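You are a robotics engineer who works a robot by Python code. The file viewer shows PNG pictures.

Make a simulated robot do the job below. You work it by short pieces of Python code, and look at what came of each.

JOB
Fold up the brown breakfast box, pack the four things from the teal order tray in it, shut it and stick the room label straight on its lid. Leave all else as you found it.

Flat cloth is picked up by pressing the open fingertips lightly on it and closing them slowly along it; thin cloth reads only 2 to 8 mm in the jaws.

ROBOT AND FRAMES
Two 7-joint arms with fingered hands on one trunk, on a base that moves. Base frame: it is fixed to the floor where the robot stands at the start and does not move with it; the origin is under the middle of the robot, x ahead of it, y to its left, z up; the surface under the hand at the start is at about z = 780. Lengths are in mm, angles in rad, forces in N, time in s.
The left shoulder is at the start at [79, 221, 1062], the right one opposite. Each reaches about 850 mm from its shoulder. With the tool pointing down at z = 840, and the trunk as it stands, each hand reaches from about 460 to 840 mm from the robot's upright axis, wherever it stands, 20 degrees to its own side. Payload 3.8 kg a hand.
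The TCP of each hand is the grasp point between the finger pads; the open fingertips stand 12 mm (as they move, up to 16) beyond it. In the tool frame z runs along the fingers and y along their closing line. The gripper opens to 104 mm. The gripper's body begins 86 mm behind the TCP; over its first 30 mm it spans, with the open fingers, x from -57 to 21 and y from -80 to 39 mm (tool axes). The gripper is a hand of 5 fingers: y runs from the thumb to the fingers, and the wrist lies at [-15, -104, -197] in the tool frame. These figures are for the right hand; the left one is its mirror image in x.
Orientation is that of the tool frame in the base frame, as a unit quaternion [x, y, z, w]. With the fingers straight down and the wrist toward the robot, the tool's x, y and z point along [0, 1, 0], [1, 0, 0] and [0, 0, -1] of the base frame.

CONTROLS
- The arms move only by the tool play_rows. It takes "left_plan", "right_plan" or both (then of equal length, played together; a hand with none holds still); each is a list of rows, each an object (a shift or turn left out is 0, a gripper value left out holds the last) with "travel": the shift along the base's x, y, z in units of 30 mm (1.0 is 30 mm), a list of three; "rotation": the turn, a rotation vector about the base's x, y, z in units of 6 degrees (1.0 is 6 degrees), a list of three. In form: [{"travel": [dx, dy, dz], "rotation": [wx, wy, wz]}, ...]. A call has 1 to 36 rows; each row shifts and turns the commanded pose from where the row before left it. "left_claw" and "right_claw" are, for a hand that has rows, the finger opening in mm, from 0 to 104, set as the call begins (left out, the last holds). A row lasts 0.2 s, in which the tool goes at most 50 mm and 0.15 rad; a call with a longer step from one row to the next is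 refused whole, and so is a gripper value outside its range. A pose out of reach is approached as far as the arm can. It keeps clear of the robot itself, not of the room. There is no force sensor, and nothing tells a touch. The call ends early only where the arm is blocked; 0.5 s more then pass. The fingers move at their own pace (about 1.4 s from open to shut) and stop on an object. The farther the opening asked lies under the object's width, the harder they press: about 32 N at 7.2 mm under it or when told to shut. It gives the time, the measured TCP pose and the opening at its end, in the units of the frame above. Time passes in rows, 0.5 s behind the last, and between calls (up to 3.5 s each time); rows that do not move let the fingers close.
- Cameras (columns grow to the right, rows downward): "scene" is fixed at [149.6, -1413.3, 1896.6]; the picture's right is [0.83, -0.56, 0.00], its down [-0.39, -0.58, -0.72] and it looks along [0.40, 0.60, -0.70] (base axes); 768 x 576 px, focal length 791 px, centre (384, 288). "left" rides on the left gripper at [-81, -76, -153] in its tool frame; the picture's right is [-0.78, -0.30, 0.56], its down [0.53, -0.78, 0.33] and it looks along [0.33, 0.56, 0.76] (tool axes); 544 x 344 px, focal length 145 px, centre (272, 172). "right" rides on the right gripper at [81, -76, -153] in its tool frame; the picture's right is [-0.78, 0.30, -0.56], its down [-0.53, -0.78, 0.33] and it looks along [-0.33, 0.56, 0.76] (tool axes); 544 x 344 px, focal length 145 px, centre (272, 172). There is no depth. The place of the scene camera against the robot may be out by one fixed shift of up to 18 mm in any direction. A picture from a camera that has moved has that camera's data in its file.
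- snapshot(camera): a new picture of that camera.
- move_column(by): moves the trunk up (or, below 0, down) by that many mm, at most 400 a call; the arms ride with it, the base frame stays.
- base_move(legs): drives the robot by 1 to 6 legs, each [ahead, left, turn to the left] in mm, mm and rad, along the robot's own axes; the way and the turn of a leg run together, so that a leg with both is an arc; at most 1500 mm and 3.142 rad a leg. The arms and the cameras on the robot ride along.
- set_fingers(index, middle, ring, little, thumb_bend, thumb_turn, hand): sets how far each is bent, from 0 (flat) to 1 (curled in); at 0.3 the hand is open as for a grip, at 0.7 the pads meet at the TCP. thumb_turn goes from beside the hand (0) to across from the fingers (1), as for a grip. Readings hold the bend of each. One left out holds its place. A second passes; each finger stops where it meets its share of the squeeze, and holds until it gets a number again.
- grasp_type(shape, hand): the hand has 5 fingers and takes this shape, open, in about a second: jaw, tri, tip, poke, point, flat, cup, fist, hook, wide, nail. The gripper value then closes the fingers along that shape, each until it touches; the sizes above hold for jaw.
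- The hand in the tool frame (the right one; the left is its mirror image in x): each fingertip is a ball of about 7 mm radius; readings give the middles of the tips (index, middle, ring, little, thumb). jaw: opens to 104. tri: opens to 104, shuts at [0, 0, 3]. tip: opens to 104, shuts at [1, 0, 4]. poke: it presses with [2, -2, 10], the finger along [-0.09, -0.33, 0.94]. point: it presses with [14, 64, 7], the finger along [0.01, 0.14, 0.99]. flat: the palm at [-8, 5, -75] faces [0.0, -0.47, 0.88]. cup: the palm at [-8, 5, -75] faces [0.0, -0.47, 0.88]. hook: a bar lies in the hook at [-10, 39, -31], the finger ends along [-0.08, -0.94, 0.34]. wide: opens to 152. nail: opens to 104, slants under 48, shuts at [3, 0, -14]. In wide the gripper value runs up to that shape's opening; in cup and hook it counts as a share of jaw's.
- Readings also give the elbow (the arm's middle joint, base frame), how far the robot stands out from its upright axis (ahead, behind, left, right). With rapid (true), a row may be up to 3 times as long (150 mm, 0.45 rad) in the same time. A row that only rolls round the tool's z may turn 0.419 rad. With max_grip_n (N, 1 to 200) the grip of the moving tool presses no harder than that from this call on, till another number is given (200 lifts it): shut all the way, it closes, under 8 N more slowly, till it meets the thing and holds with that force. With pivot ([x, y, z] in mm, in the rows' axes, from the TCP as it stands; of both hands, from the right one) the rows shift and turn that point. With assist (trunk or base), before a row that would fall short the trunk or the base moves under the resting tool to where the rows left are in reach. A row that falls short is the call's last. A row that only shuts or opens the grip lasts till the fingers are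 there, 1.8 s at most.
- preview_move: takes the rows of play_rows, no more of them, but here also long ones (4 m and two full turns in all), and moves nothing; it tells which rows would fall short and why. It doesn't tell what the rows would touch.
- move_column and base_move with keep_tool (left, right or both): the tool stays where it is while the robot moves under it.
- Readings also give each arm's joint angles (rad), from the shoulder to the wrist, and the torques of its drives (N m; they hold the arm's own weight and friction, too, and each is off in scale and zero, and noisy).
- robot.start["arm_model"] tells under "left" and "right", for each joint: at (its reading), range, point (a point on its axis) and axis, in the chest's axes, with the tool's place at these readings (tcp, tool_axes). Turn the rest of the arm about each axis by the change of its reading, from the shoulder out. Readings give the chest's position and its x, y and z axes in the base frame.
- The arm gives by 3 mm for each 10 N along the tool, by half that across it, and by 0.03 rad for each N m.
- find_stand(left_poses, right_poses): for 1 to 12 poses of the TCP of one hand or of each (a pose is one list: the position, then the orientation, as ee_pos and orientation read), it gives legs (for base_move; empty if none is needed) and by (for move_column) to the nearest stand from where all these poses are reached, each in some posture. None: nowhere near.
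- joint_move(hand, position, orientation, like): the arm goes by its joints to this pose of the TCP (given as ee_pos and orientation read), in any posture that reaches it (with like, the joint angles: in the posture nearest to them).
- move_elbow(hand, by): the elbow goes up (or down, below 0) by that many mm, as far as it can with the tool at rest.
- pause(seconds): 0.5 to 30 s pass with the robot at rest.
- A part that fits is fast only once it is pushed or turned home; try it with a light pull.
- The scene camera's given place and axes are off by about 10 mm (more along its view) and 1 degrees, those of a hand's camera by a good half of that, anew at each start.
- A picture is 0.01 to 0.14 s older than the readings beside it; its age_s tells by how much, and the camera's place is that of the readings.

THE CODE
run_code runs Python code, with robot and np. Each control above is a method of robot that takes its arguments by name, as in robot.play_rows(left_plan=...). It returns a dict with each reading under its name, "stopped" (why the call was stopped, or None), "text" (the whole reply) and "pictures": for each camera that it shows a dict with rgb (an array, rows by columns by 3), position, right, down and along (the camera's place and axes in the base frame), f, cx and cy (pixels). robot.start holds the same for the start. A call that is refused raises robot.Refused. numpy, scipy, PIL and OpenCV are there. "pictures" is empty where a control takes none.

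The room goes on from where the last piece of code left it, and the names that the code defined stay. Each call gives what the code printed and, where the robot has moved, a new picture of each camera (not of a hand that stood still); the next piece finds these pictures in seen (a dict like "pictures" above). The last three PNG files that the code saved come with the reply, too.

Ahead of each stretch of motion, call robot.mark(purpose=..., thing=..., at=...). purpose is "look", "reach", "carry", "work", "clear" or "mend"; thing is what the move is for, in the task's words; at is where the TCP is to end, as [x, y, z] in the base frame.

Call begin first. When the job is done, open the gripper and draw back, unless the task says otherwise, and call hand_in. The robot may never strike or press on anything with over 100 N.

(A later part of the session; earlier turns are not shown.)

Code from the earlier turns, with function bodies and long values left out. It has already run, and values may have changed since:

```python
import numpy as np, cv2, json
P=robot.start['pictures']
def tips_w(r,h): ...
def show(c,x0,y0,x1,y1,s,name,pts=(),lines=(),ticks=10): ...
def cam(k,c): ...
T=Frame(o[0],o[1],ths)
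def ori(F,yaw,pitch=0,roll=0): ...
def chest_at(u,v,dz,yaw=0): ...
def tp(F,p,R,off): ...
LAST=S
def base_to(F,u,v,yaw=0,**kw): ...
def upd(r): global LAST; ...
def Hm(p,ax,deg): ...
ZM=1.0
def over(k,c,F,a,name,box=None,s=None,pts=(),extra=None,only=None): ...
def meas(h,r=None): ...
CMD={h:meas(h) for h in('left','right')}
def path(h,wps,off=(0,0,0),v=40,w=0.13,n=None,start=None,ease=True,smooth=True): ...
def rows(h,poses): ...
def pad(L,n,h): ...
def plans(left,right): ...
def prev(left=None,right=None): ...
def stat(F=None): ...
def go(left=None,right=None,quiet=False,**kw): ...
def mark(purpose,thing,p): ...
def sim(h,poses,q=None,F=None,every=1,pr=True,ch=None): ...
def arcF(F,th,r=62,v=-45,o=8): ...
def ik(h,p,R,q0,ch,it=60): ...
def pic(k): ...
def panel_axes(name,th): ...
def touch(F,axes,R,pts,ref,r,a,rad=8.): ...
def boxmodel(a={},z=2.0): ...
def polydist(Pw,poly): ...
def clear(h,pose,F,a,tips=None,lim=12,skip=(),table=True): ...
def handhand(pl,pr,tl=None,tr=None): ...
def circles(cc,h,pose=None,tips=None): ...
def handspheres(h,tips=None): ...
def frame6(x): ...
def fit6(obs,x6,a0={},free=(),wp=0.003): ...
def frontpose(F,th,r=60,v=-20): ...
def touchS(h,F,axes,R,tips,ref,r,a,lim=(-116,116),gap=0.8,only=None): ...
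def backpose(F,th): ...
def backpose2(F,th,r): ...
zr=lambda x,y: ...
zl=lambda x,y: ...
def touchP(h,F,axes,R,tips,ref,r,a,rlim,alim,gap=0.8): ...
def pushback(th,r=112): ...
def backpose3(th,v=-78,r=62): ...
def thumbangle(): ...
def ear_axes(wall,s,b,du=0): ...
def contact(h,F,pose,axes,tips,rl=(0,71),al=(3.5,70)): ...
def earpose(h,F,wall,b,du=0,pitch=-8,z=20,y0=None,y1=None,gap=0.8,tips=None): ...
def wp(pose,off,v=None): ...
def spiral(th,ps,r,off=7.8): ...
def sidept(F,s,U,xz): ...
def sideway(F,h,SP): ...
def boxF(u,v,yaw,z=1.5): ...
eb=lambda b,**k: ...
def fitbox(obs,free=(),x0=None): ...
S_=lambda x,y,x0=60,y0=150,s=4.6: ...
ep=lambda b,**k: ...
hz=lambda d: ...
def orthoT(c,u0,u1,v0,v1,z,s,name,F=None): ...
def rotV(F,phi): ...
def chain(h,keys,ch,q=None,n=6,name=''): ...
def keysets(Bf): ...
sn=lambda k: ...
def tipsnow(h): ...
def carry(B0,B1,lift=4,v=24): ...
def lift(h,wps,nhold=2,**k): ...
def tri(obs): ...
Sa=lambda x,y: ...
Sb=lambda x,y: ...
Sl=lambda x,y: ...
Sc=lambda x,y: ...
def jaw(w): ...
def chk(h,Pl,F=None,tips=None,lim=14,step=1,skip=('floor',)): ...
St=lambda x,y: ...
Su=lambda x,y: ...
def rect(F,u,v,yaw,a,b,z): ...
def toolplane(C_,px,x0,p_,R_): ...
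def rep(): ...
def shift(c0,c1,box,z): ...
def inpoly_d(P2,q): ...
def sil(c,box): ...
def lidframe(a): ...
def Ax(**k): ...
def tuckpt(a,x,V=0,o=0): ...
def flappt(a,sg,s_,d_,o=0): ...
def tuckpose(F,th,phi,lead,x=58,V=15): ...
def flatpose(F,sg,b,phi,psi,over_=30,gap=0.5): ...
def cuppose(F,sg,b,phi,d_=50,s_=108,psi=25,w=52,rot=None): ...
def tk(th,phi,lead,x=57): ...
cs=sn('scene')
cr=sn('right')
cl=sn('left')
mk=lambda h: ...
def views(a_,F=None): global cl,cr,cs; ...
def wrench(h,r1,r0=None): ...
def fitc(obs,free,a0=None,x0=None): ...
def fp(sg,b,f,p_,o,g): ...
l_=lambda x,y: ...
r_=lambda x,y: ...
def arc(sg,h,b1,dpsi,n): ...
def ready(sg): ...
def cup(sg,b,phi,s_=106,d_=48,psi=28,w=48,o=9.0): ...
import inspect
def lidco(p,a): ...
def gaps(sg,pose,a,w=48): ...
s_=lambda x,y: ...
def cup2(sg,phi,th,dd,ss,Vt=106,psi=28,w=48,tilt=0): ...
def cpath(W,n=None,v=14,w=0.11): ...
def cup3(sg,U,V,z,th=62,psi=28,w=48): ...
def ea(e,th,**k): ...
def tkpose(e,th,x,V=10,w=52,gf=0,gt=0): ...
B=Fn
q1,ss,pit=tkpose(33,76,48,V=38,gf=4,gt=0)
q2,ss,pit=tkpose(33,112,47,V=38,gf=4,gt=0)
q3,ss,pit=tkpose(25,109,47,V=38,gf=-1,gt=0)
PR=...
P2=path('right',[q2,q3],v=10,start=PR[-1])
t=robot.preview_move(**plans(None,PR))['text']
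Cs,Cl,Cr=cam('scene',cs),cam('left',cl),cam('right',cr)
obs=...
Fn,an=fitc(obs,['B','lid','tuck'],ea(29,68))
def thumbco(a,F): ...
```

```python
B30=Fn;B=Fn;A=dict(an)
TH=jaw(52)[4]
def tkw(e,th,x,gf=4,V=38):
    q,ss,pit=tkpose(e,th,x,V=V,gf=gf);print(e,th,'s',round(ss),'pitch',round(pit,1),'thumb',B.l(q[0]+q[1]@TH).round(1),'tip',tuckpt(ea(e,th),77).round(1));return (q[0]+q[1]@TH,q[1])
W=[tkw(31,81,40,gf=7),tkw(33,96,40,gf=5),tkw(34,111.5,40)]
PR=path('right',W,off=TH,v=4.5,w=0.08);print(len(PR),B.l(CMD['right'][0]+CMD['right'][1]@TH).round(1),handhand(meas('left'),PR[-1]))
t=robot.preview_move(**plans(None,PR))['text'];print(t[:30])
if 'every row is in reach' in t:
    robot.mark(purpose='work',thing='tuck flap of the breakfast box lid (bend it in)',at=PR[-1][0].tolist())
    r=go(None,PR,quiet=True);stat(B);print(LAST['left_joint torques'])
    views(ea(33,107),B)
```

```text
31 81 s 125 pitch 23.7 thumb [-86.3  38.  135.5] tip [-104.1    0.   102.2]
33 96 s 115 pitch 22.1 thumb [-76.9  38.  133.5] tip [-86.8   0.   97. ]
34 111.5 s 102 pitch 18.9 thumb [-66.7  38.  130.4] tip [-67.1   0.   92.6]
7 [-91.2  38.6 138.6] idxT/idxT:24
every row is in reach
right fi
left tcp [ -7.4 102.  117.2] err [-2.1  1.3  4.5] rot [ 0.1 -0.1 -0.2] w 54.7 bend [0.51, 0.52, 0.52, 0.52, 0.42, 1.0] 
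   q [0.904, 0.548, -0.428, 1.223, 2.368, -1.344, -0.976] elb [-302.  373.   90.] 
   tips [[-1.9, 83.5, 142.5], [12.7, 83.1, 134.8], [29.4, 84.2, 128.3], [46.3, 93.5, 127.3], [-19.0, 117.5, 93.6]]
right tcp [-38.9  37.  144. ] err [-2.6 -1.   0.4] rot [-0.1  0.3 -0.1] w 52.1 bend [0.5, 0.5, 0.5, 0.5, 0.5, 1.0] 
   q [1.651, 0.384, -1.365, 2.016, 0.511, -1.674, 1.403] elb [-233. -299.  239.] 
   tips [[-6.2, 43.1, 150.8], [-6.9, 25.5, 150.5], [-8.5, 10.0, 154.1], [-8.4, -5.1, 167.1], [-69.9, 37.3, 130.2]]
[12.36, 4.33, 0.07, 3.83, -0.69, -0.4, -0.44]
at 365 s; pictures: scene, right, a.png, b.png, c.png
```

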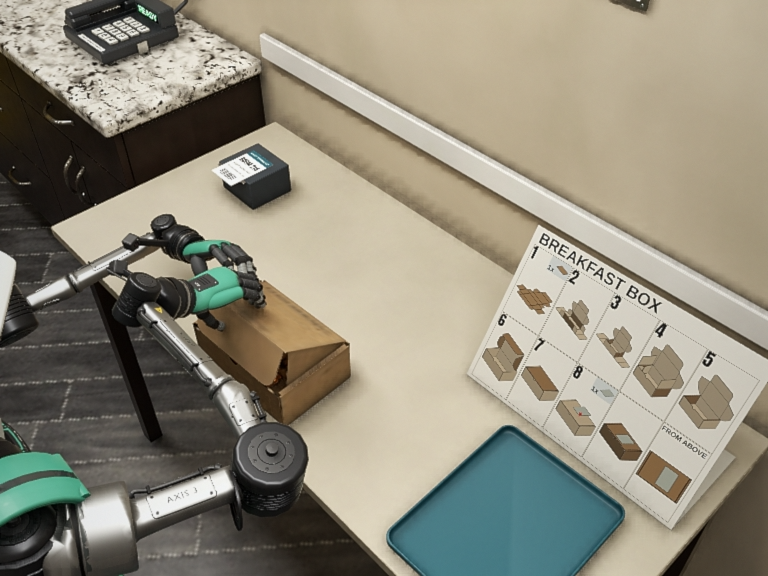

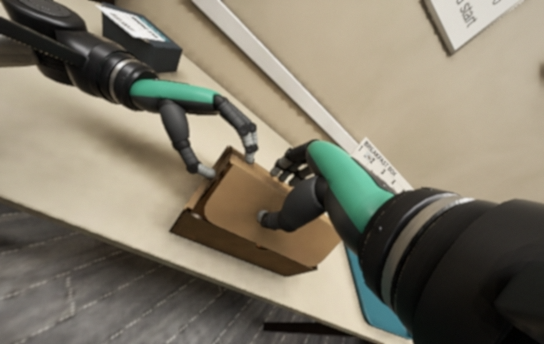

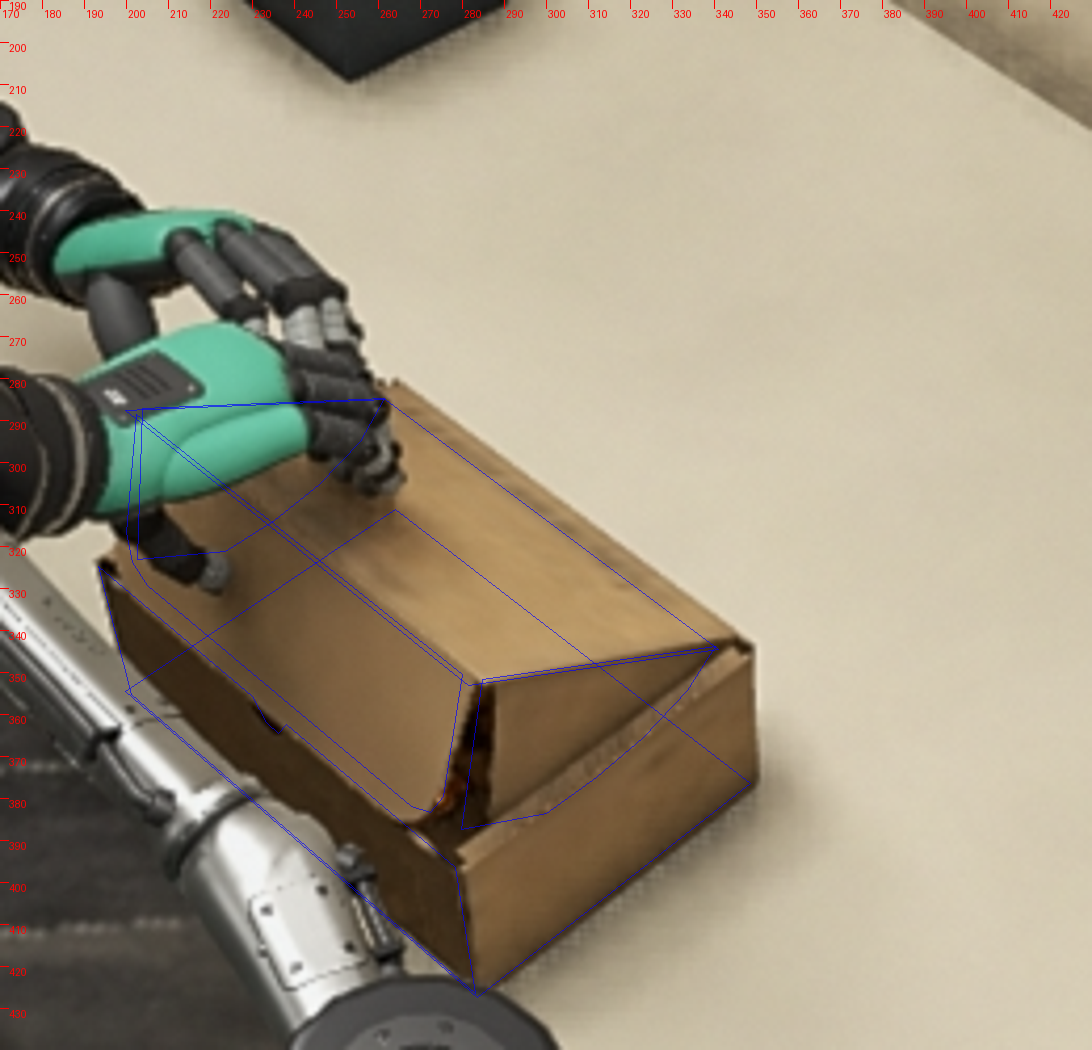

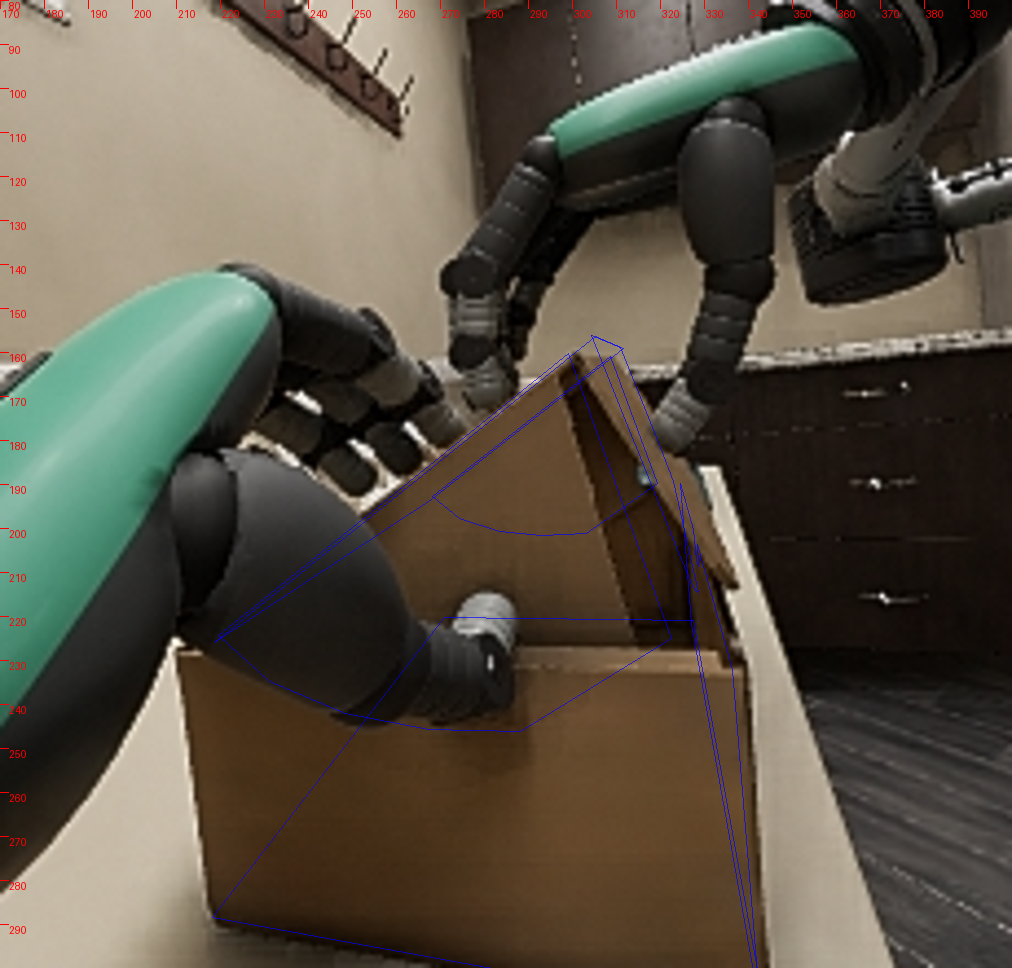

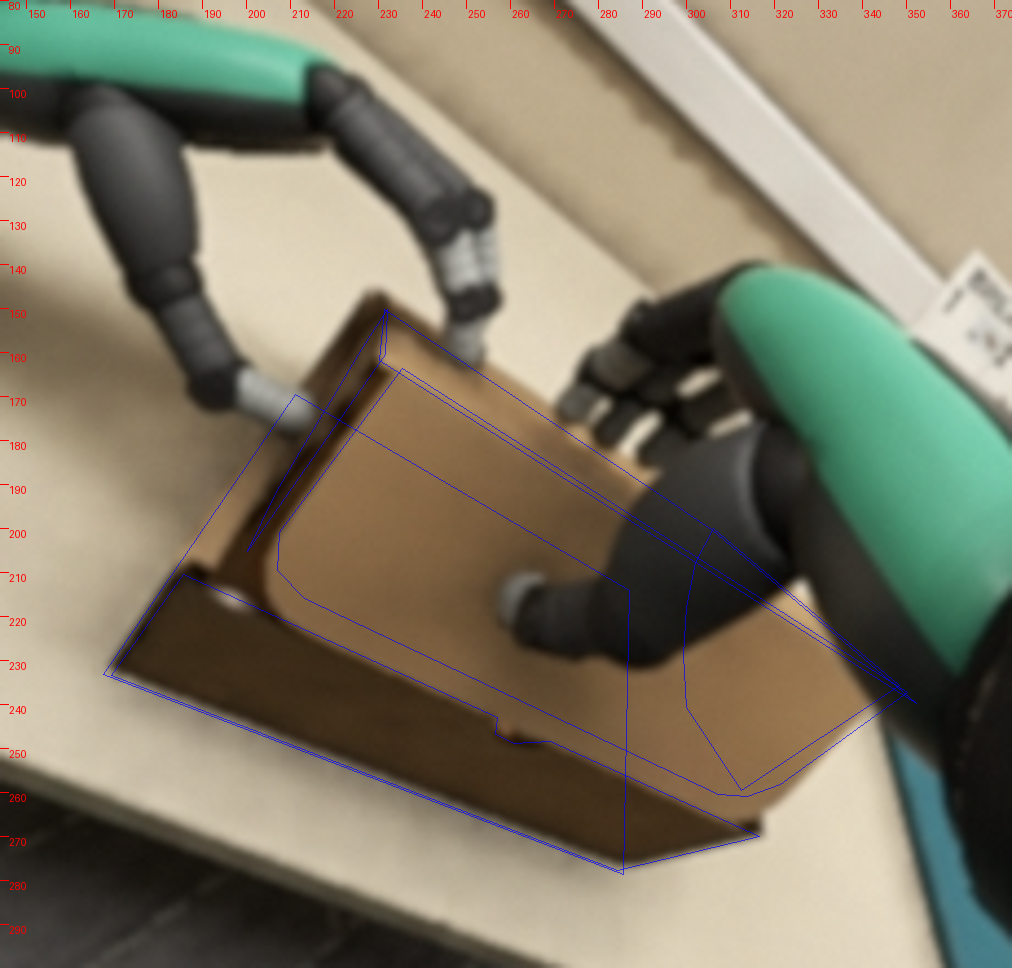

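```python
Cs,Cl,Cr=cam('scene',cs),cam('left',cl),cam('right',cr)
obs=[(Cs,'floor',2,s_(759,783)),(Cs,'OR',2,s_(752,652)),(Cs,'OR',1,s_(460,870)),(Cs,'floor',0,s_(130,690)),(Cs,'OL',1,s_(98,565)),(Cs,'lid',2,s_(482,685)),(Cs,'lid',3,s_(738,637)),(Cs,'lid',0,s_(398,380)),(Cs,'tuck',(3,4),s_(200,648)),(Cs,'tuck',(3,4),s_(390,812)),
(Cl,'lid',1,l_(572,353)),(Cl,'floor',1,l_(215,920)),(Cl,'OL',1,l_(745,672)),(Cl,'OL',2,l_(175,652)),(Cl,'tuck',3,l_(737,588)),(Cr,'floor',0,r_(110,668)),(Cr,'floor',3,r_(622,870)),(Cr,'OL',1,r_(183,568)),(Cr,'OR',1,r_(762,828)),(Cr,'tuck',(3,4),r_(330,637)),(Cr,'tuck',(3,4),r_(690,808)),(Cr,'tuck',0,r_(392,370))]
Fn,an=fitc(obs,['B','lid','tuck'],Ax(B=86,lid=62,tuck=98))
print('e',180-an['B']-an['lid'],'tip',tuckpt(an,77).round(1),'hinge',lidframe(an)[0].round(1),thumbco(an,Fn))
views(an,Fn)
show(cam('left',cl),290,150,360,250,11,'d.png')
```

```text
u v yaw [ 115.7 -159.1    2.9] {'B': np.float64(87.7), 'lid': np.float64(61.3), 'tuck': np.float64(94.2)} res [1.  0.7 0.9 0.3 0.5 0.7 0.6 2.2 1.2 0.3 0.4 1.4 3.6 0.6 1.  0.9 0.3 0.9 1.6 1.2 0.7 2.1]
e 30.92336232000141 tip [-83.    0.   92.3] hinge [80.3  0.  83.9] (np.float64(38.2), np.float64(7.2))
at 365 s; pictures: b.png, c.png, d.png
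```

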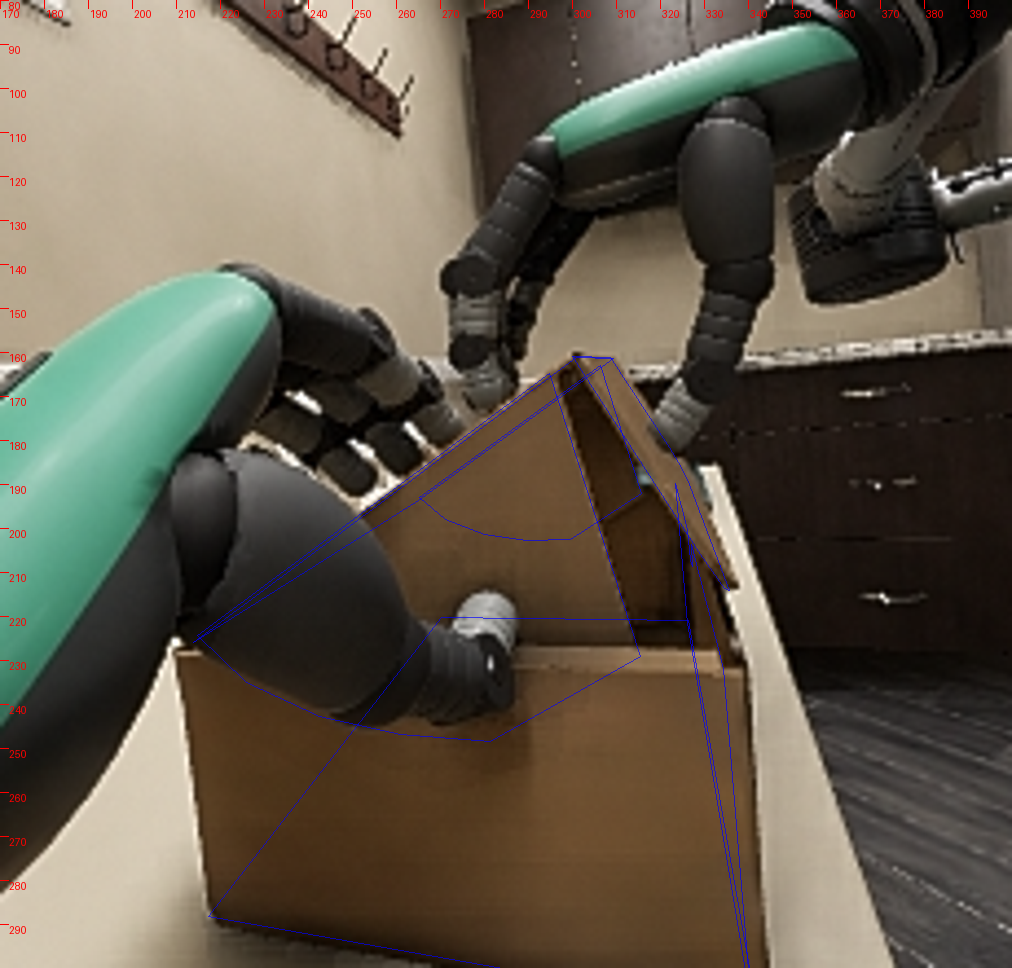

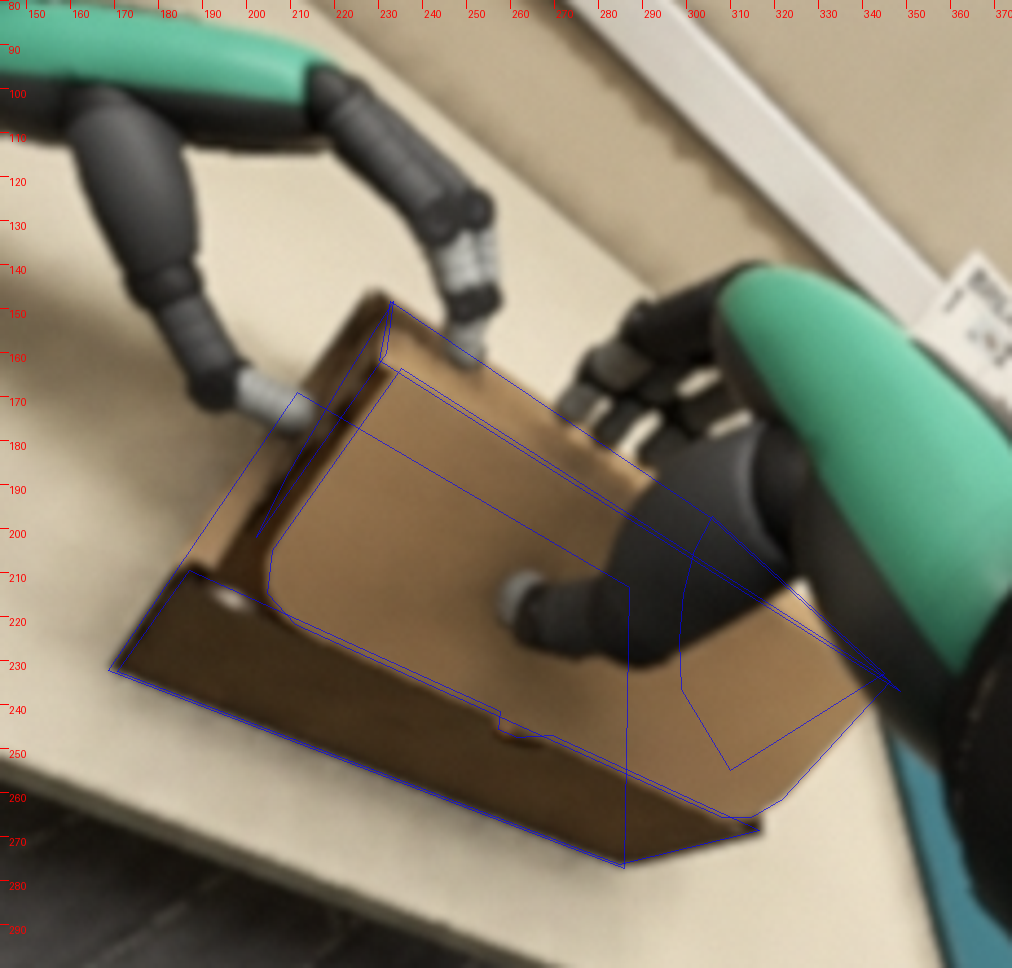

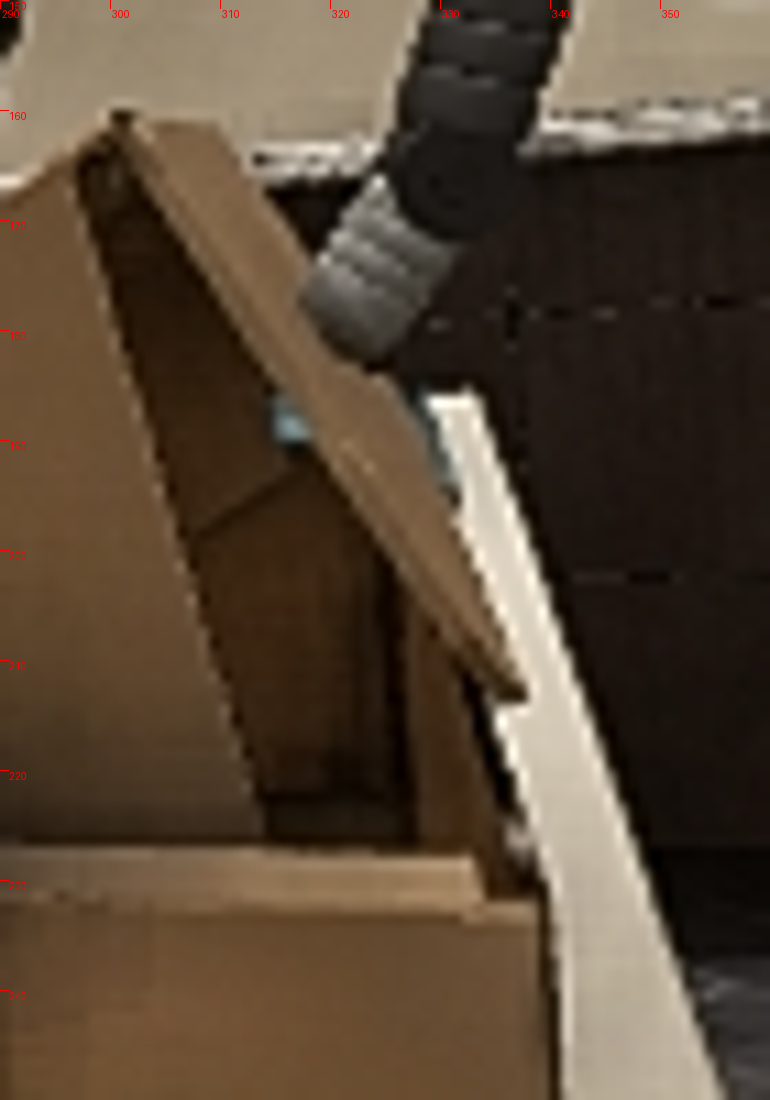

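```python
B31=Fn;B=Fn;A=dict(an)
p,R=CMD['right'];R2=rotV(B,4)@R
PR=path('right',[(p+R@TH+B.R@[8.5,0,-3],R2)],off=TH,n=3)
robot.mark(purpose='work',thing='tuck flap of the breakfast box lid (bend it in)',at=PR[-1][0].tolist())
r=go(None,PR,quiet=True);stat(B);print(LAST['left_joint torques'])
views(ea(31,104),B);show(cam('left',cl),290,150,360,250,11,'c.png')
```

```text
left tcp [ -9.  102.6 116.8] err [-1.8  1.4  4.1] rot [ 0.2 -0.2  0. ] w 53.5 bend [0.51, 0.52, 0.52, 0.52, 0.5, 1.0] 
   q [0.904, 0.546, -0.429, 1.22, 2.367, -1.346, -0.979] elb [-303.  374.   90.] 
   tips [[-2.8, 83.3, 143.2], [11.2, 83.7, 134.4], [27.8, 84.8, 127.9], [44.8, 94.1, 126.9], [-20.9, 118.0, 93.3]]
right tcp [-33.5  38.7 144.1] err [-2.6  0.1  1.4] rot [-0.4  0.7  0.1] w 52.3 bend [0.5, 0.5, 0.5, 0.5, 0.5, 1.0] 
   q [1.663, 0.394, -1.412, 2.025, 0.445, -1.644, 1.433] elb [-236. -301.  238.] 
   tips [[-1.3, 44.8, 152.9], [-1.9, 27.2, 152.7], [-3.8, 11.7, 156.2], [-4.5, -3.3, 169.3], [-63.5, 38.9, 128.3]]
[12.65, 4.15, 0.07, 4.44, -0.5, -0.52, -0.47]
at 366 s; pictures: scene, right, a.png, b.png, c.png
```

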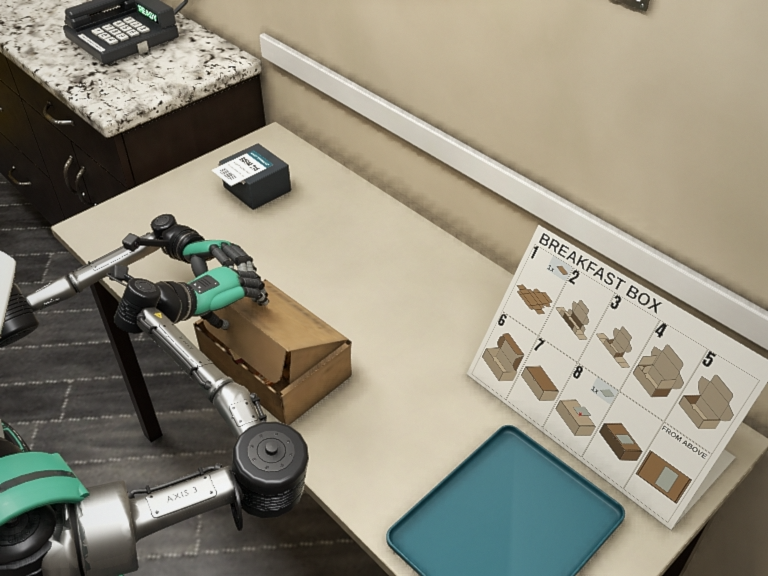

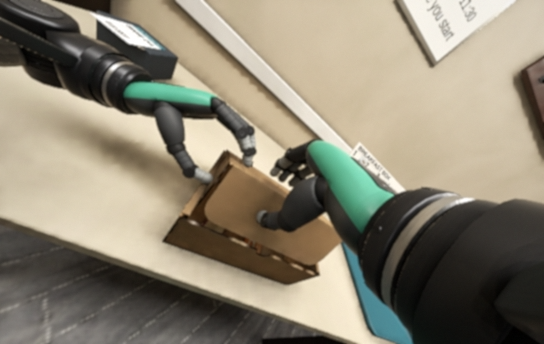

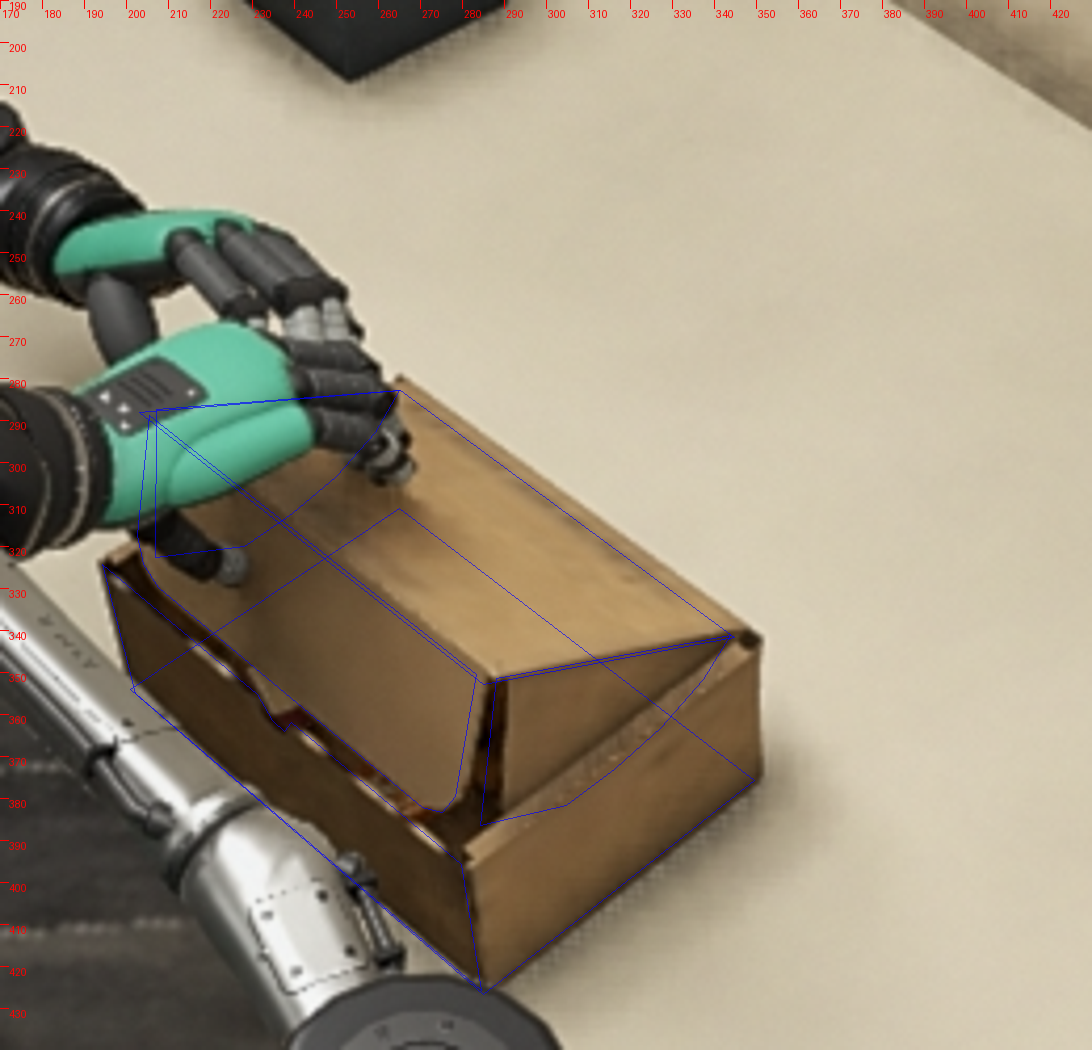

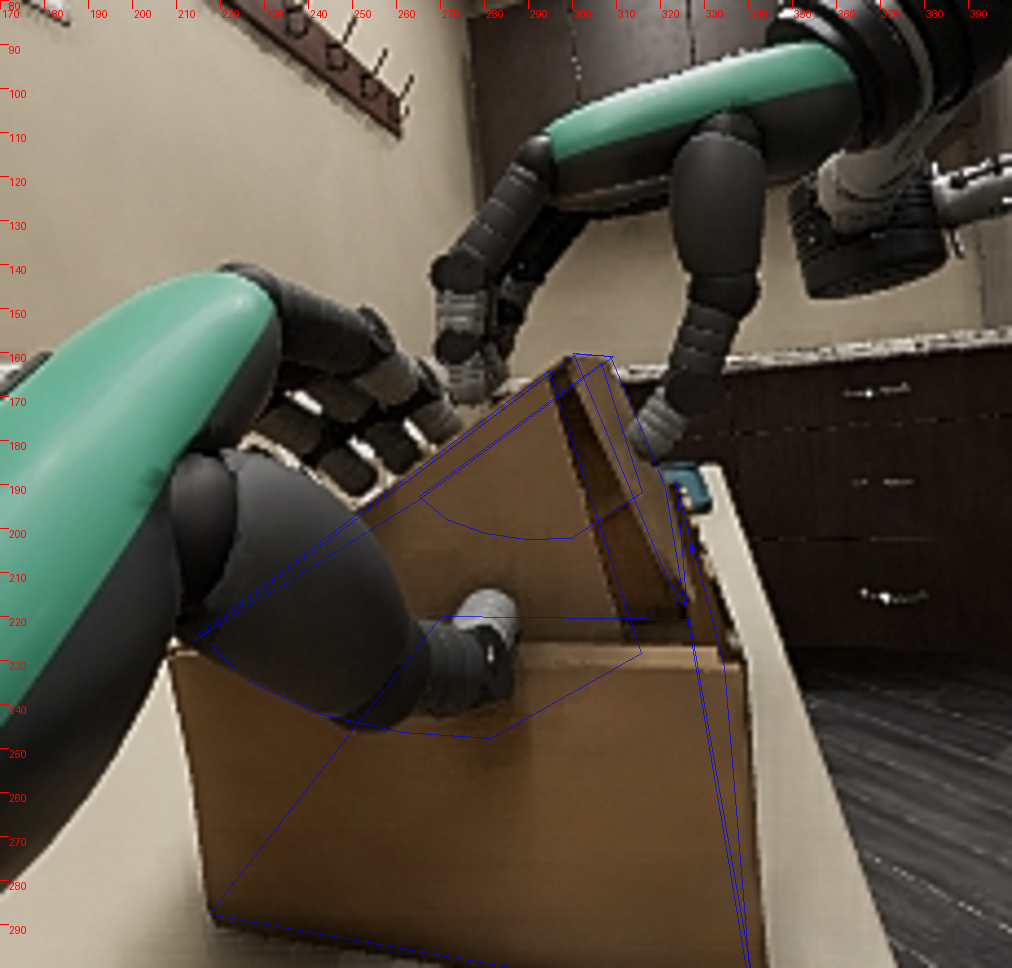

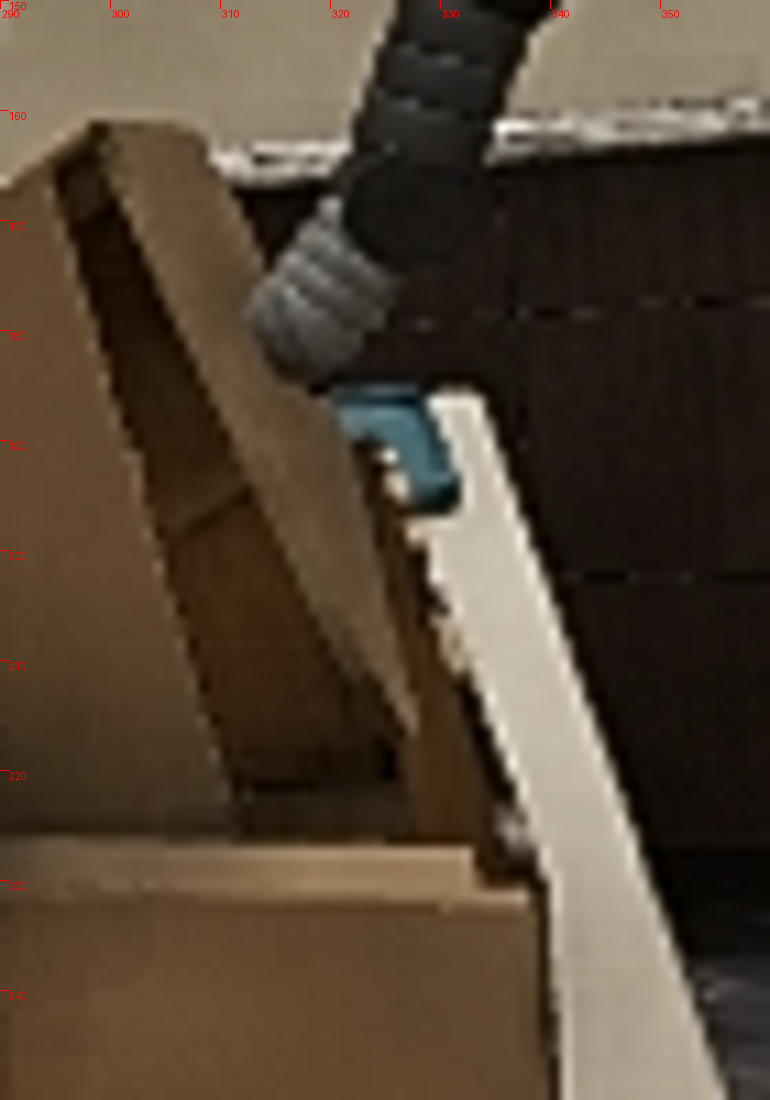

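```python
J=jaw(52);FP=(J[0]+J[1])/2
p,R=CMD['right'];th0=B.l(p+R@TH);print(th0.round(1),B.l(p+R@FP).round(1))
def fw(U,z,pit,V=35): return (B.w([U,V,z]),ori(B,0,pit))
Ra=ori(B,0,17.5);f1=B.l(B.w(th0+[-3.0,0,-17])+Ra@(FP-TH));print(f1.round(1))
W=[(B.w(f1),Ra,6),fw(-10,122,15)+(8,),fw(-30,109,14)+(9,),fw(-43,89,14)+(7,)]
PR=path('right',W,off=FP,v=8,w=0.1)
for q in PR: print(B.l(q[0]+q[1]@FP).round(1),B.l(q[0]+q[1]@TH).round(1),clear('right',q,B,ea(0,90),jaw(52),lim=12,skip=('lid','tuck')),handhand(meas('left'),q))
sim('right',PR,every=4)
t=robot.preview_move(**plans(None,PR))['text'];print(t[:30])
```

```text
[-60.2  38.7 127.4] [  1.1  35.8 151.9]
[  0.1  36.  129. ]
[  1.1  35.8 148.6] [-60.5  38.7 124.9]  idxT/idxT:25
[  1.   35.9 142.4] [-61.2  38.6 120.2]  idxT/idxT:25
[  0.8  35.9 136.7] [-61.9  38.6 115.9]  idxT/idx:25
[  0.4  36.  131.5] [-62.7  38.7 112.2]  idxT/idx:24
[ -1.5  35.9 126.8] [-65.1  38.5 109.1]  idxT/idx:24
[ -9.1  35.1 122.6] [-73.1  37.7 106.6]  idxT/idx:25
[-16.4  34.9 118.1] [-80.6  37.5 102.7] thT/F:10 idxT/idx:26
[-24.2  34.9 113.5] [-88.5  37.6  98.5] thT/F:9 idxT/idx:28
[-30.4  35.  108.6] [-94.8  37.6  94. ] thT/F:11 idxT/idx:31
[-35.   35.  103.4] [-99.4  37.6  88.7]  idxT/idx:34
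[-39.   35.   97.8] [-103.4   37.7   83.2]  idxT/idx:37
[-42.  35.  92.] [-106.4   37.7   77.4]  idxT/idx:40
[-43.  35.  89.] [-107.4   37.7   74.4]  idxT/idx:41
1 0.0 [ 1.66  0.39 -1.42  2.01  0.44 -1.63  1.44] mg 0.38 j 6 elb [-106. -471.  241.] wr [ -88. -145.  284.]
5 0.0 [ 1.66  0.39 -1.43  1.97  0.53 -1.61  1.43] mg 0.4 j 6 elb [-106. -471.  240.] wr [ -76. -145.  281.]
9 0.0 [ 1.66  0.4  -1.46  2.05  0.57 -1.65  1.49] mg 0.36 j 6 elb [-107. -475.  240.] wr [ -98. -147.  272.]
13 0.0 [ 1.66  0.41 -1.52  2.08  0.55 -1.64  1.55] mg 0.37 j 6 elb [-108. -477.  237.] wr [-110. -148.  253.]
every row is in reach
right fi
at 366 s; pictures: scene
```

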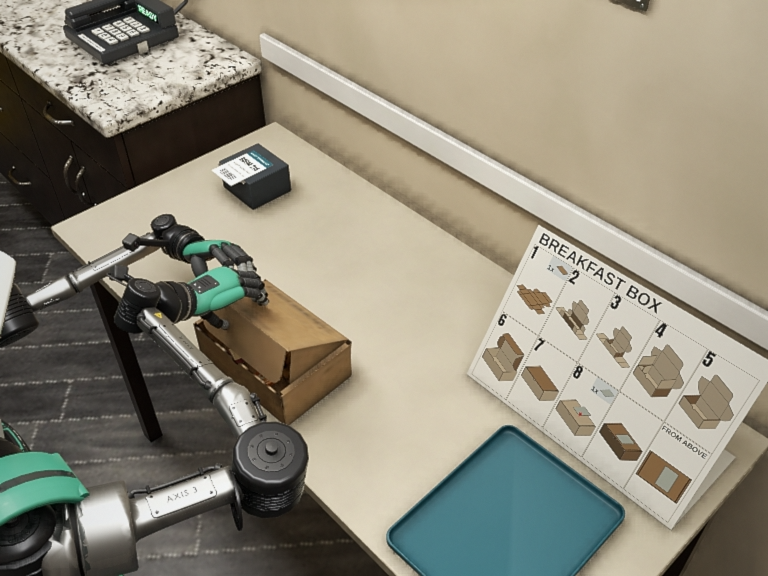

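```python
robot.mark(purpose='work',thing='lid of the breakfast box (shut it, tuck flap inside)',at=PR[-1][0].tolist())
r=go(None,PR,quiet=True);stat(B);print(LAST['left_joint torques'],LAST['right_joint torques'])
views(ea(0,90),B)
```

```text
left tcp [ -8.5 102.9 117.6] err [-1.3  1.7  4.9] rot [ 0.  -0.2 -0.1] w 51.6 bend [0.51, 0.52, 0.52, 0.52, 0.49, 1.0] 
   q [0.906, 0.546, -0.428, 1.218, 2.368, -1.347, -0.979] elb [-305.  370.   91.] 
   tips [[-3.5, 84.2, 143.2], [11.6, 84.1, 135.3], [28.3, 85.1, 128.8], [45.3, 94.3, 127.8], [-19.7, 116.8, 94.1]]
right tcp [-77.1  36.   84.9] err [-1.1 -1.6  0. ] rot [-0.  -0.2  0. ] w 50.6 bend [0.5, 0.52, 0.5, 0.5, 0.5, 1.0] 
   q [1.571, 0.412, -1.449, 2.096, 0.485, -1.682, 1.494] elb [-245. -304.  214.] 
   tips [[-44.1, 43.4, 89.2], [-46.0, 25.3, 89.1], [-46.0, 9.0, 92.6], [-44.8, -6.0, 105.6], [-109.0, 36.3, 73.5]]
[10.74, 4.26, -0.57, 3.65, -1.03, -0.53, -0.49] [12.63, -1.61, 6.84, 1.34, -0.62, 0.17, 0.13]
at 370 s; pictures: scene, right, a.png, b.png, c.png
```

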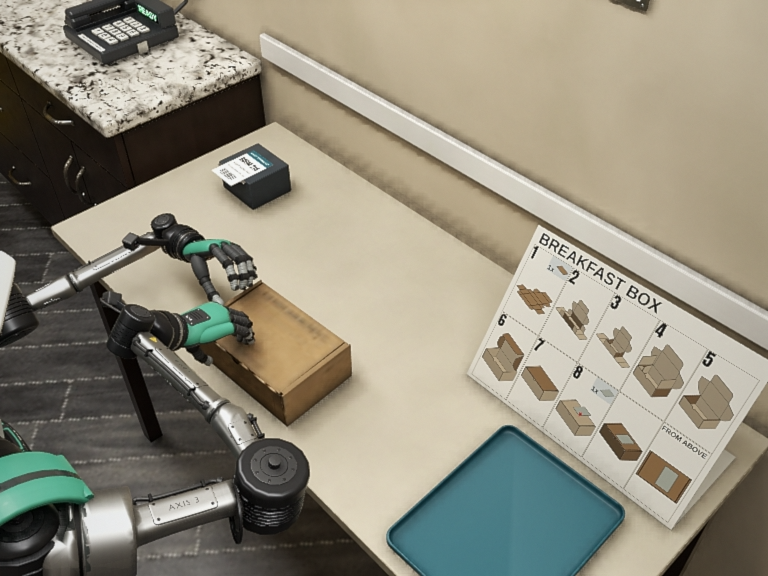

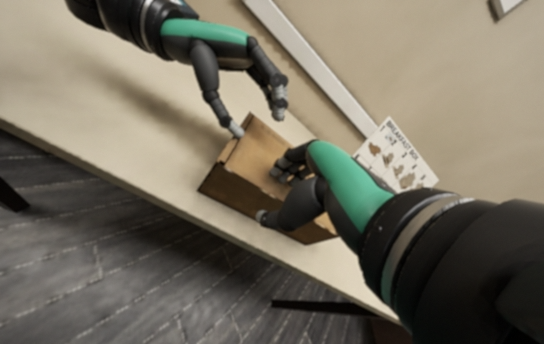

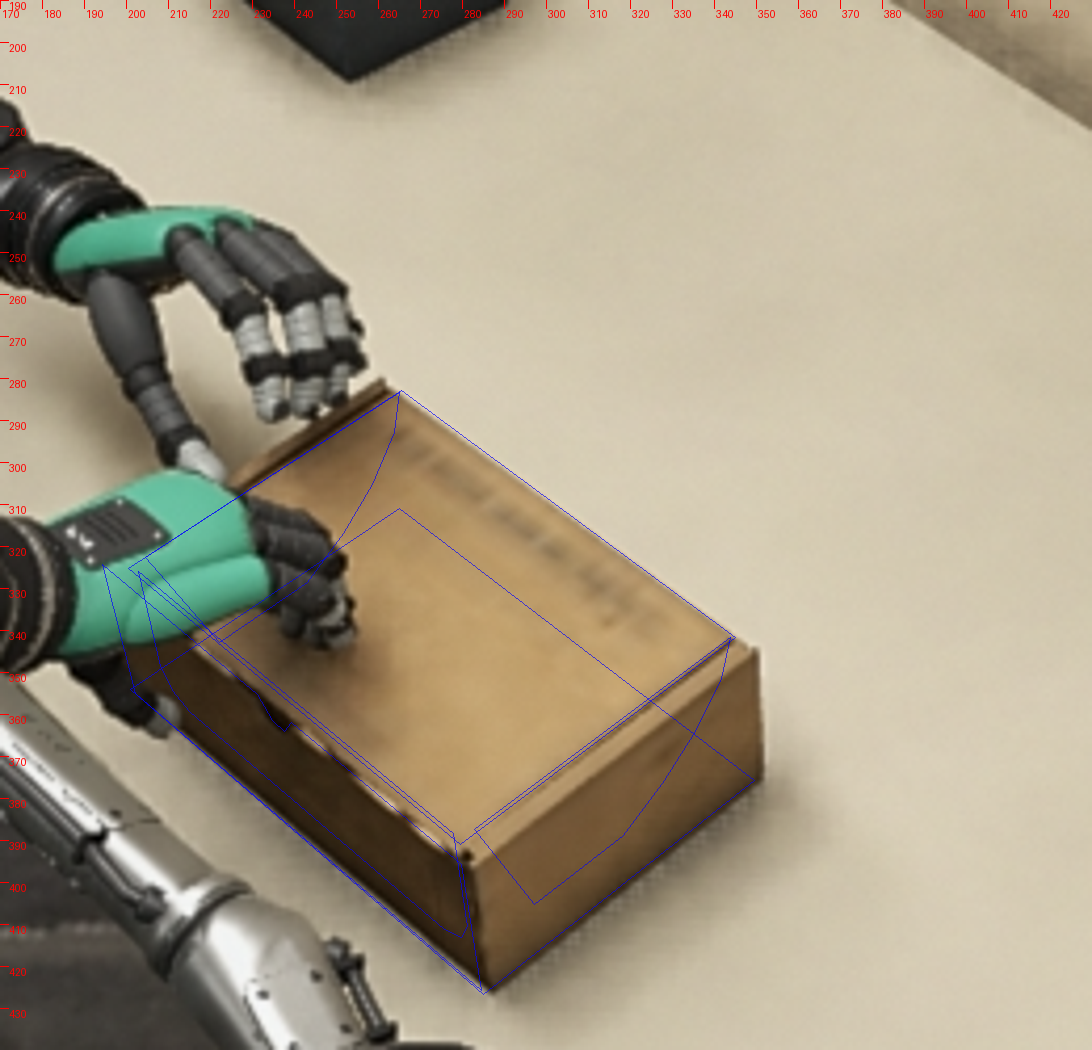

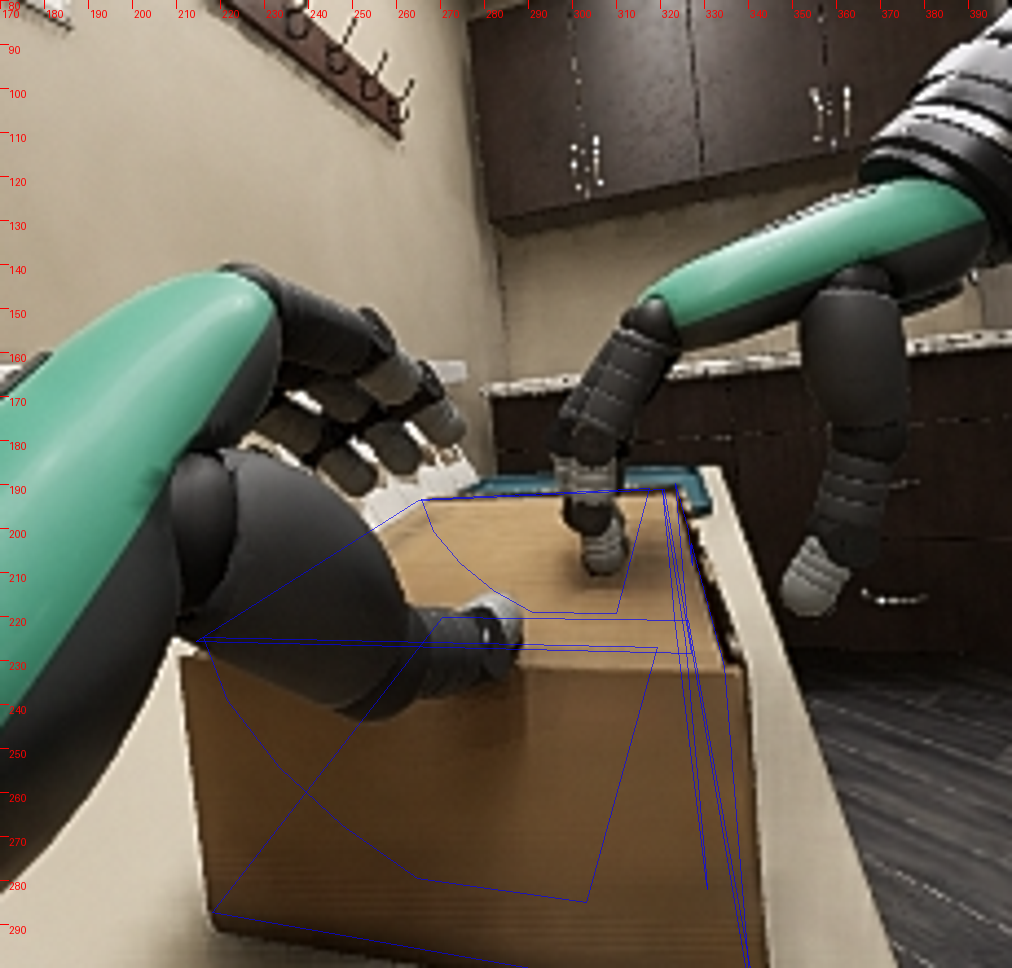

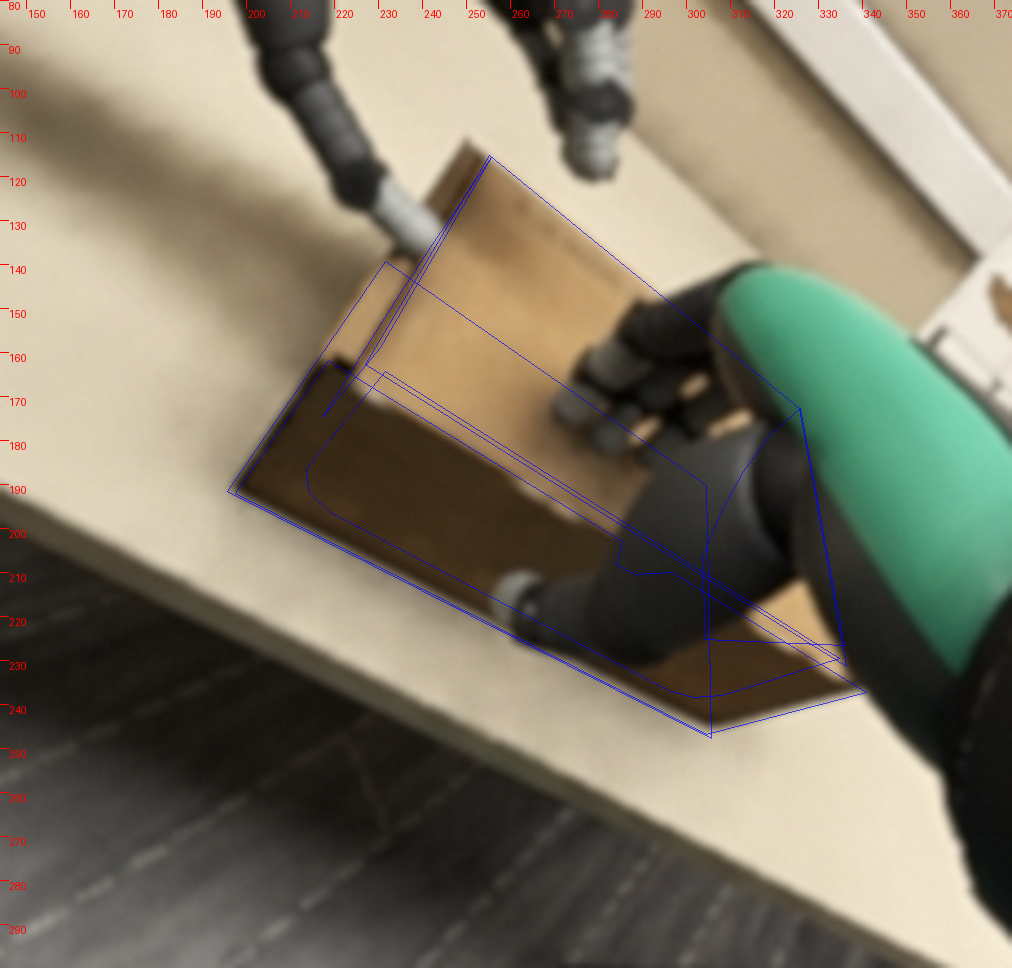

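```python
Cs=cam('scene',cs)
show(Cs,200,135,305,215,11,'a.png',ticks=10)
print(type(P), P.keys() if isinstance(P,dict) else None)
names=[k for k,v in globals().items() if isinstance(v,dict) and 'rgb' in v]
Lp=T.w([345,290,80])
for k in names:
    c=globals()[k]
    if c['rgb'].shape[1]==544:
        d=Lp-np.array(c['position']);z=d@np.array(c['along'])
        if z>0:
            u=272+145*(d@np.array(c['right']))/z;v=172+145*(d@np.array(c['down']))/z
            if 0<u<544 and 0<v<344: print(k,T.l(np.array(c['position'])).round(),round(u),round(v),round(z))
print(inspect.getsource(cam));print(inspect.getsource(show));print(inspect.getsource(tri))
```

```text
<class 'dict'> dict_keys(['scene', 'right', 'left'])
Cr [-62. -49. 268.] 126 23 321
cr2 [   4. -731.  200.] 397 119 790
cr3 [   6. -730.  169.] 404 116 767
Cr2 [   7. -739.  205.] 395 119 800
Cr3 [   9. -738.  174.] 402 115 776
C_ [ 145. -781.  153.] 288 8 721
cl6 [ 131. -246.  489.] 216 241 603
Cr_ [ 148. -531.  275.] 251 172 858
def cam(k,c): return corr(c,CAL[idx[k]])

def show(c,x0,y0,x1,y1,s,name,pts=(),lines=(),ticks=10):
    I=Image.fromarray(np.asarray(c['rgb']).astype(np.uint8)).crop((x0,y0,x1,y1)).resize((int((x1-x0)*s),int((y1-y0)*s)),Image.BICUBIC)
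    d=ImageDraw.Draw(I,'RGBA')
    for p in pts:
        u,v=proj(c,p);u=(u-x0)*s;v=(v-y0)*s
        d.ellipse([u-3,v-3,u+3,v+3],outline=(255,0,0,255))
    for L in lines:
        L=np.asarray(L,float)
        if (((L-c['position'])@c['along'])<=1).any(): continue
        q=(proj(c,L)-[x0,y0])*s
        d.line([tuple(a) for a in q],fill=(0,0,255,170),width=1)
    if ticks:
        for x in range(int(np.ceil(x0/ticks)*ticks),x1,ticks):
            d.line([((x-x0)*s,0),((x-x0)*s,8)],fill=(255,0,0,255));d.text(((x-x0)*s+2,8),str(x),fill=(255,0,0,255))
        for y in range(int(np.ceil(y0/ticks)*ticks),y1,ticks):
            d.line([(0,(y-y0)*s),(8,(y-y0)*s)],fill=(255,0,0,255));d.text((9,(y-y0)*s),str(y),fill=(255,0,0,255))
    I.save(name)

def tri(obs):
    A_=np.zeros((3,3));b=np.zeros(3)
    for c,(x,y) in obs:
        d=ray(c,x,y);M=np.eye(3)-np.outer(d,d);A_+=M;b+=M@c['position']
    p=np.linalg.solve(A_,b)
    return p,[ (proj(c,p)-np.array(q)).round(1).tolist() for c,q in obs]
at 370 s; pictures: a.png
```

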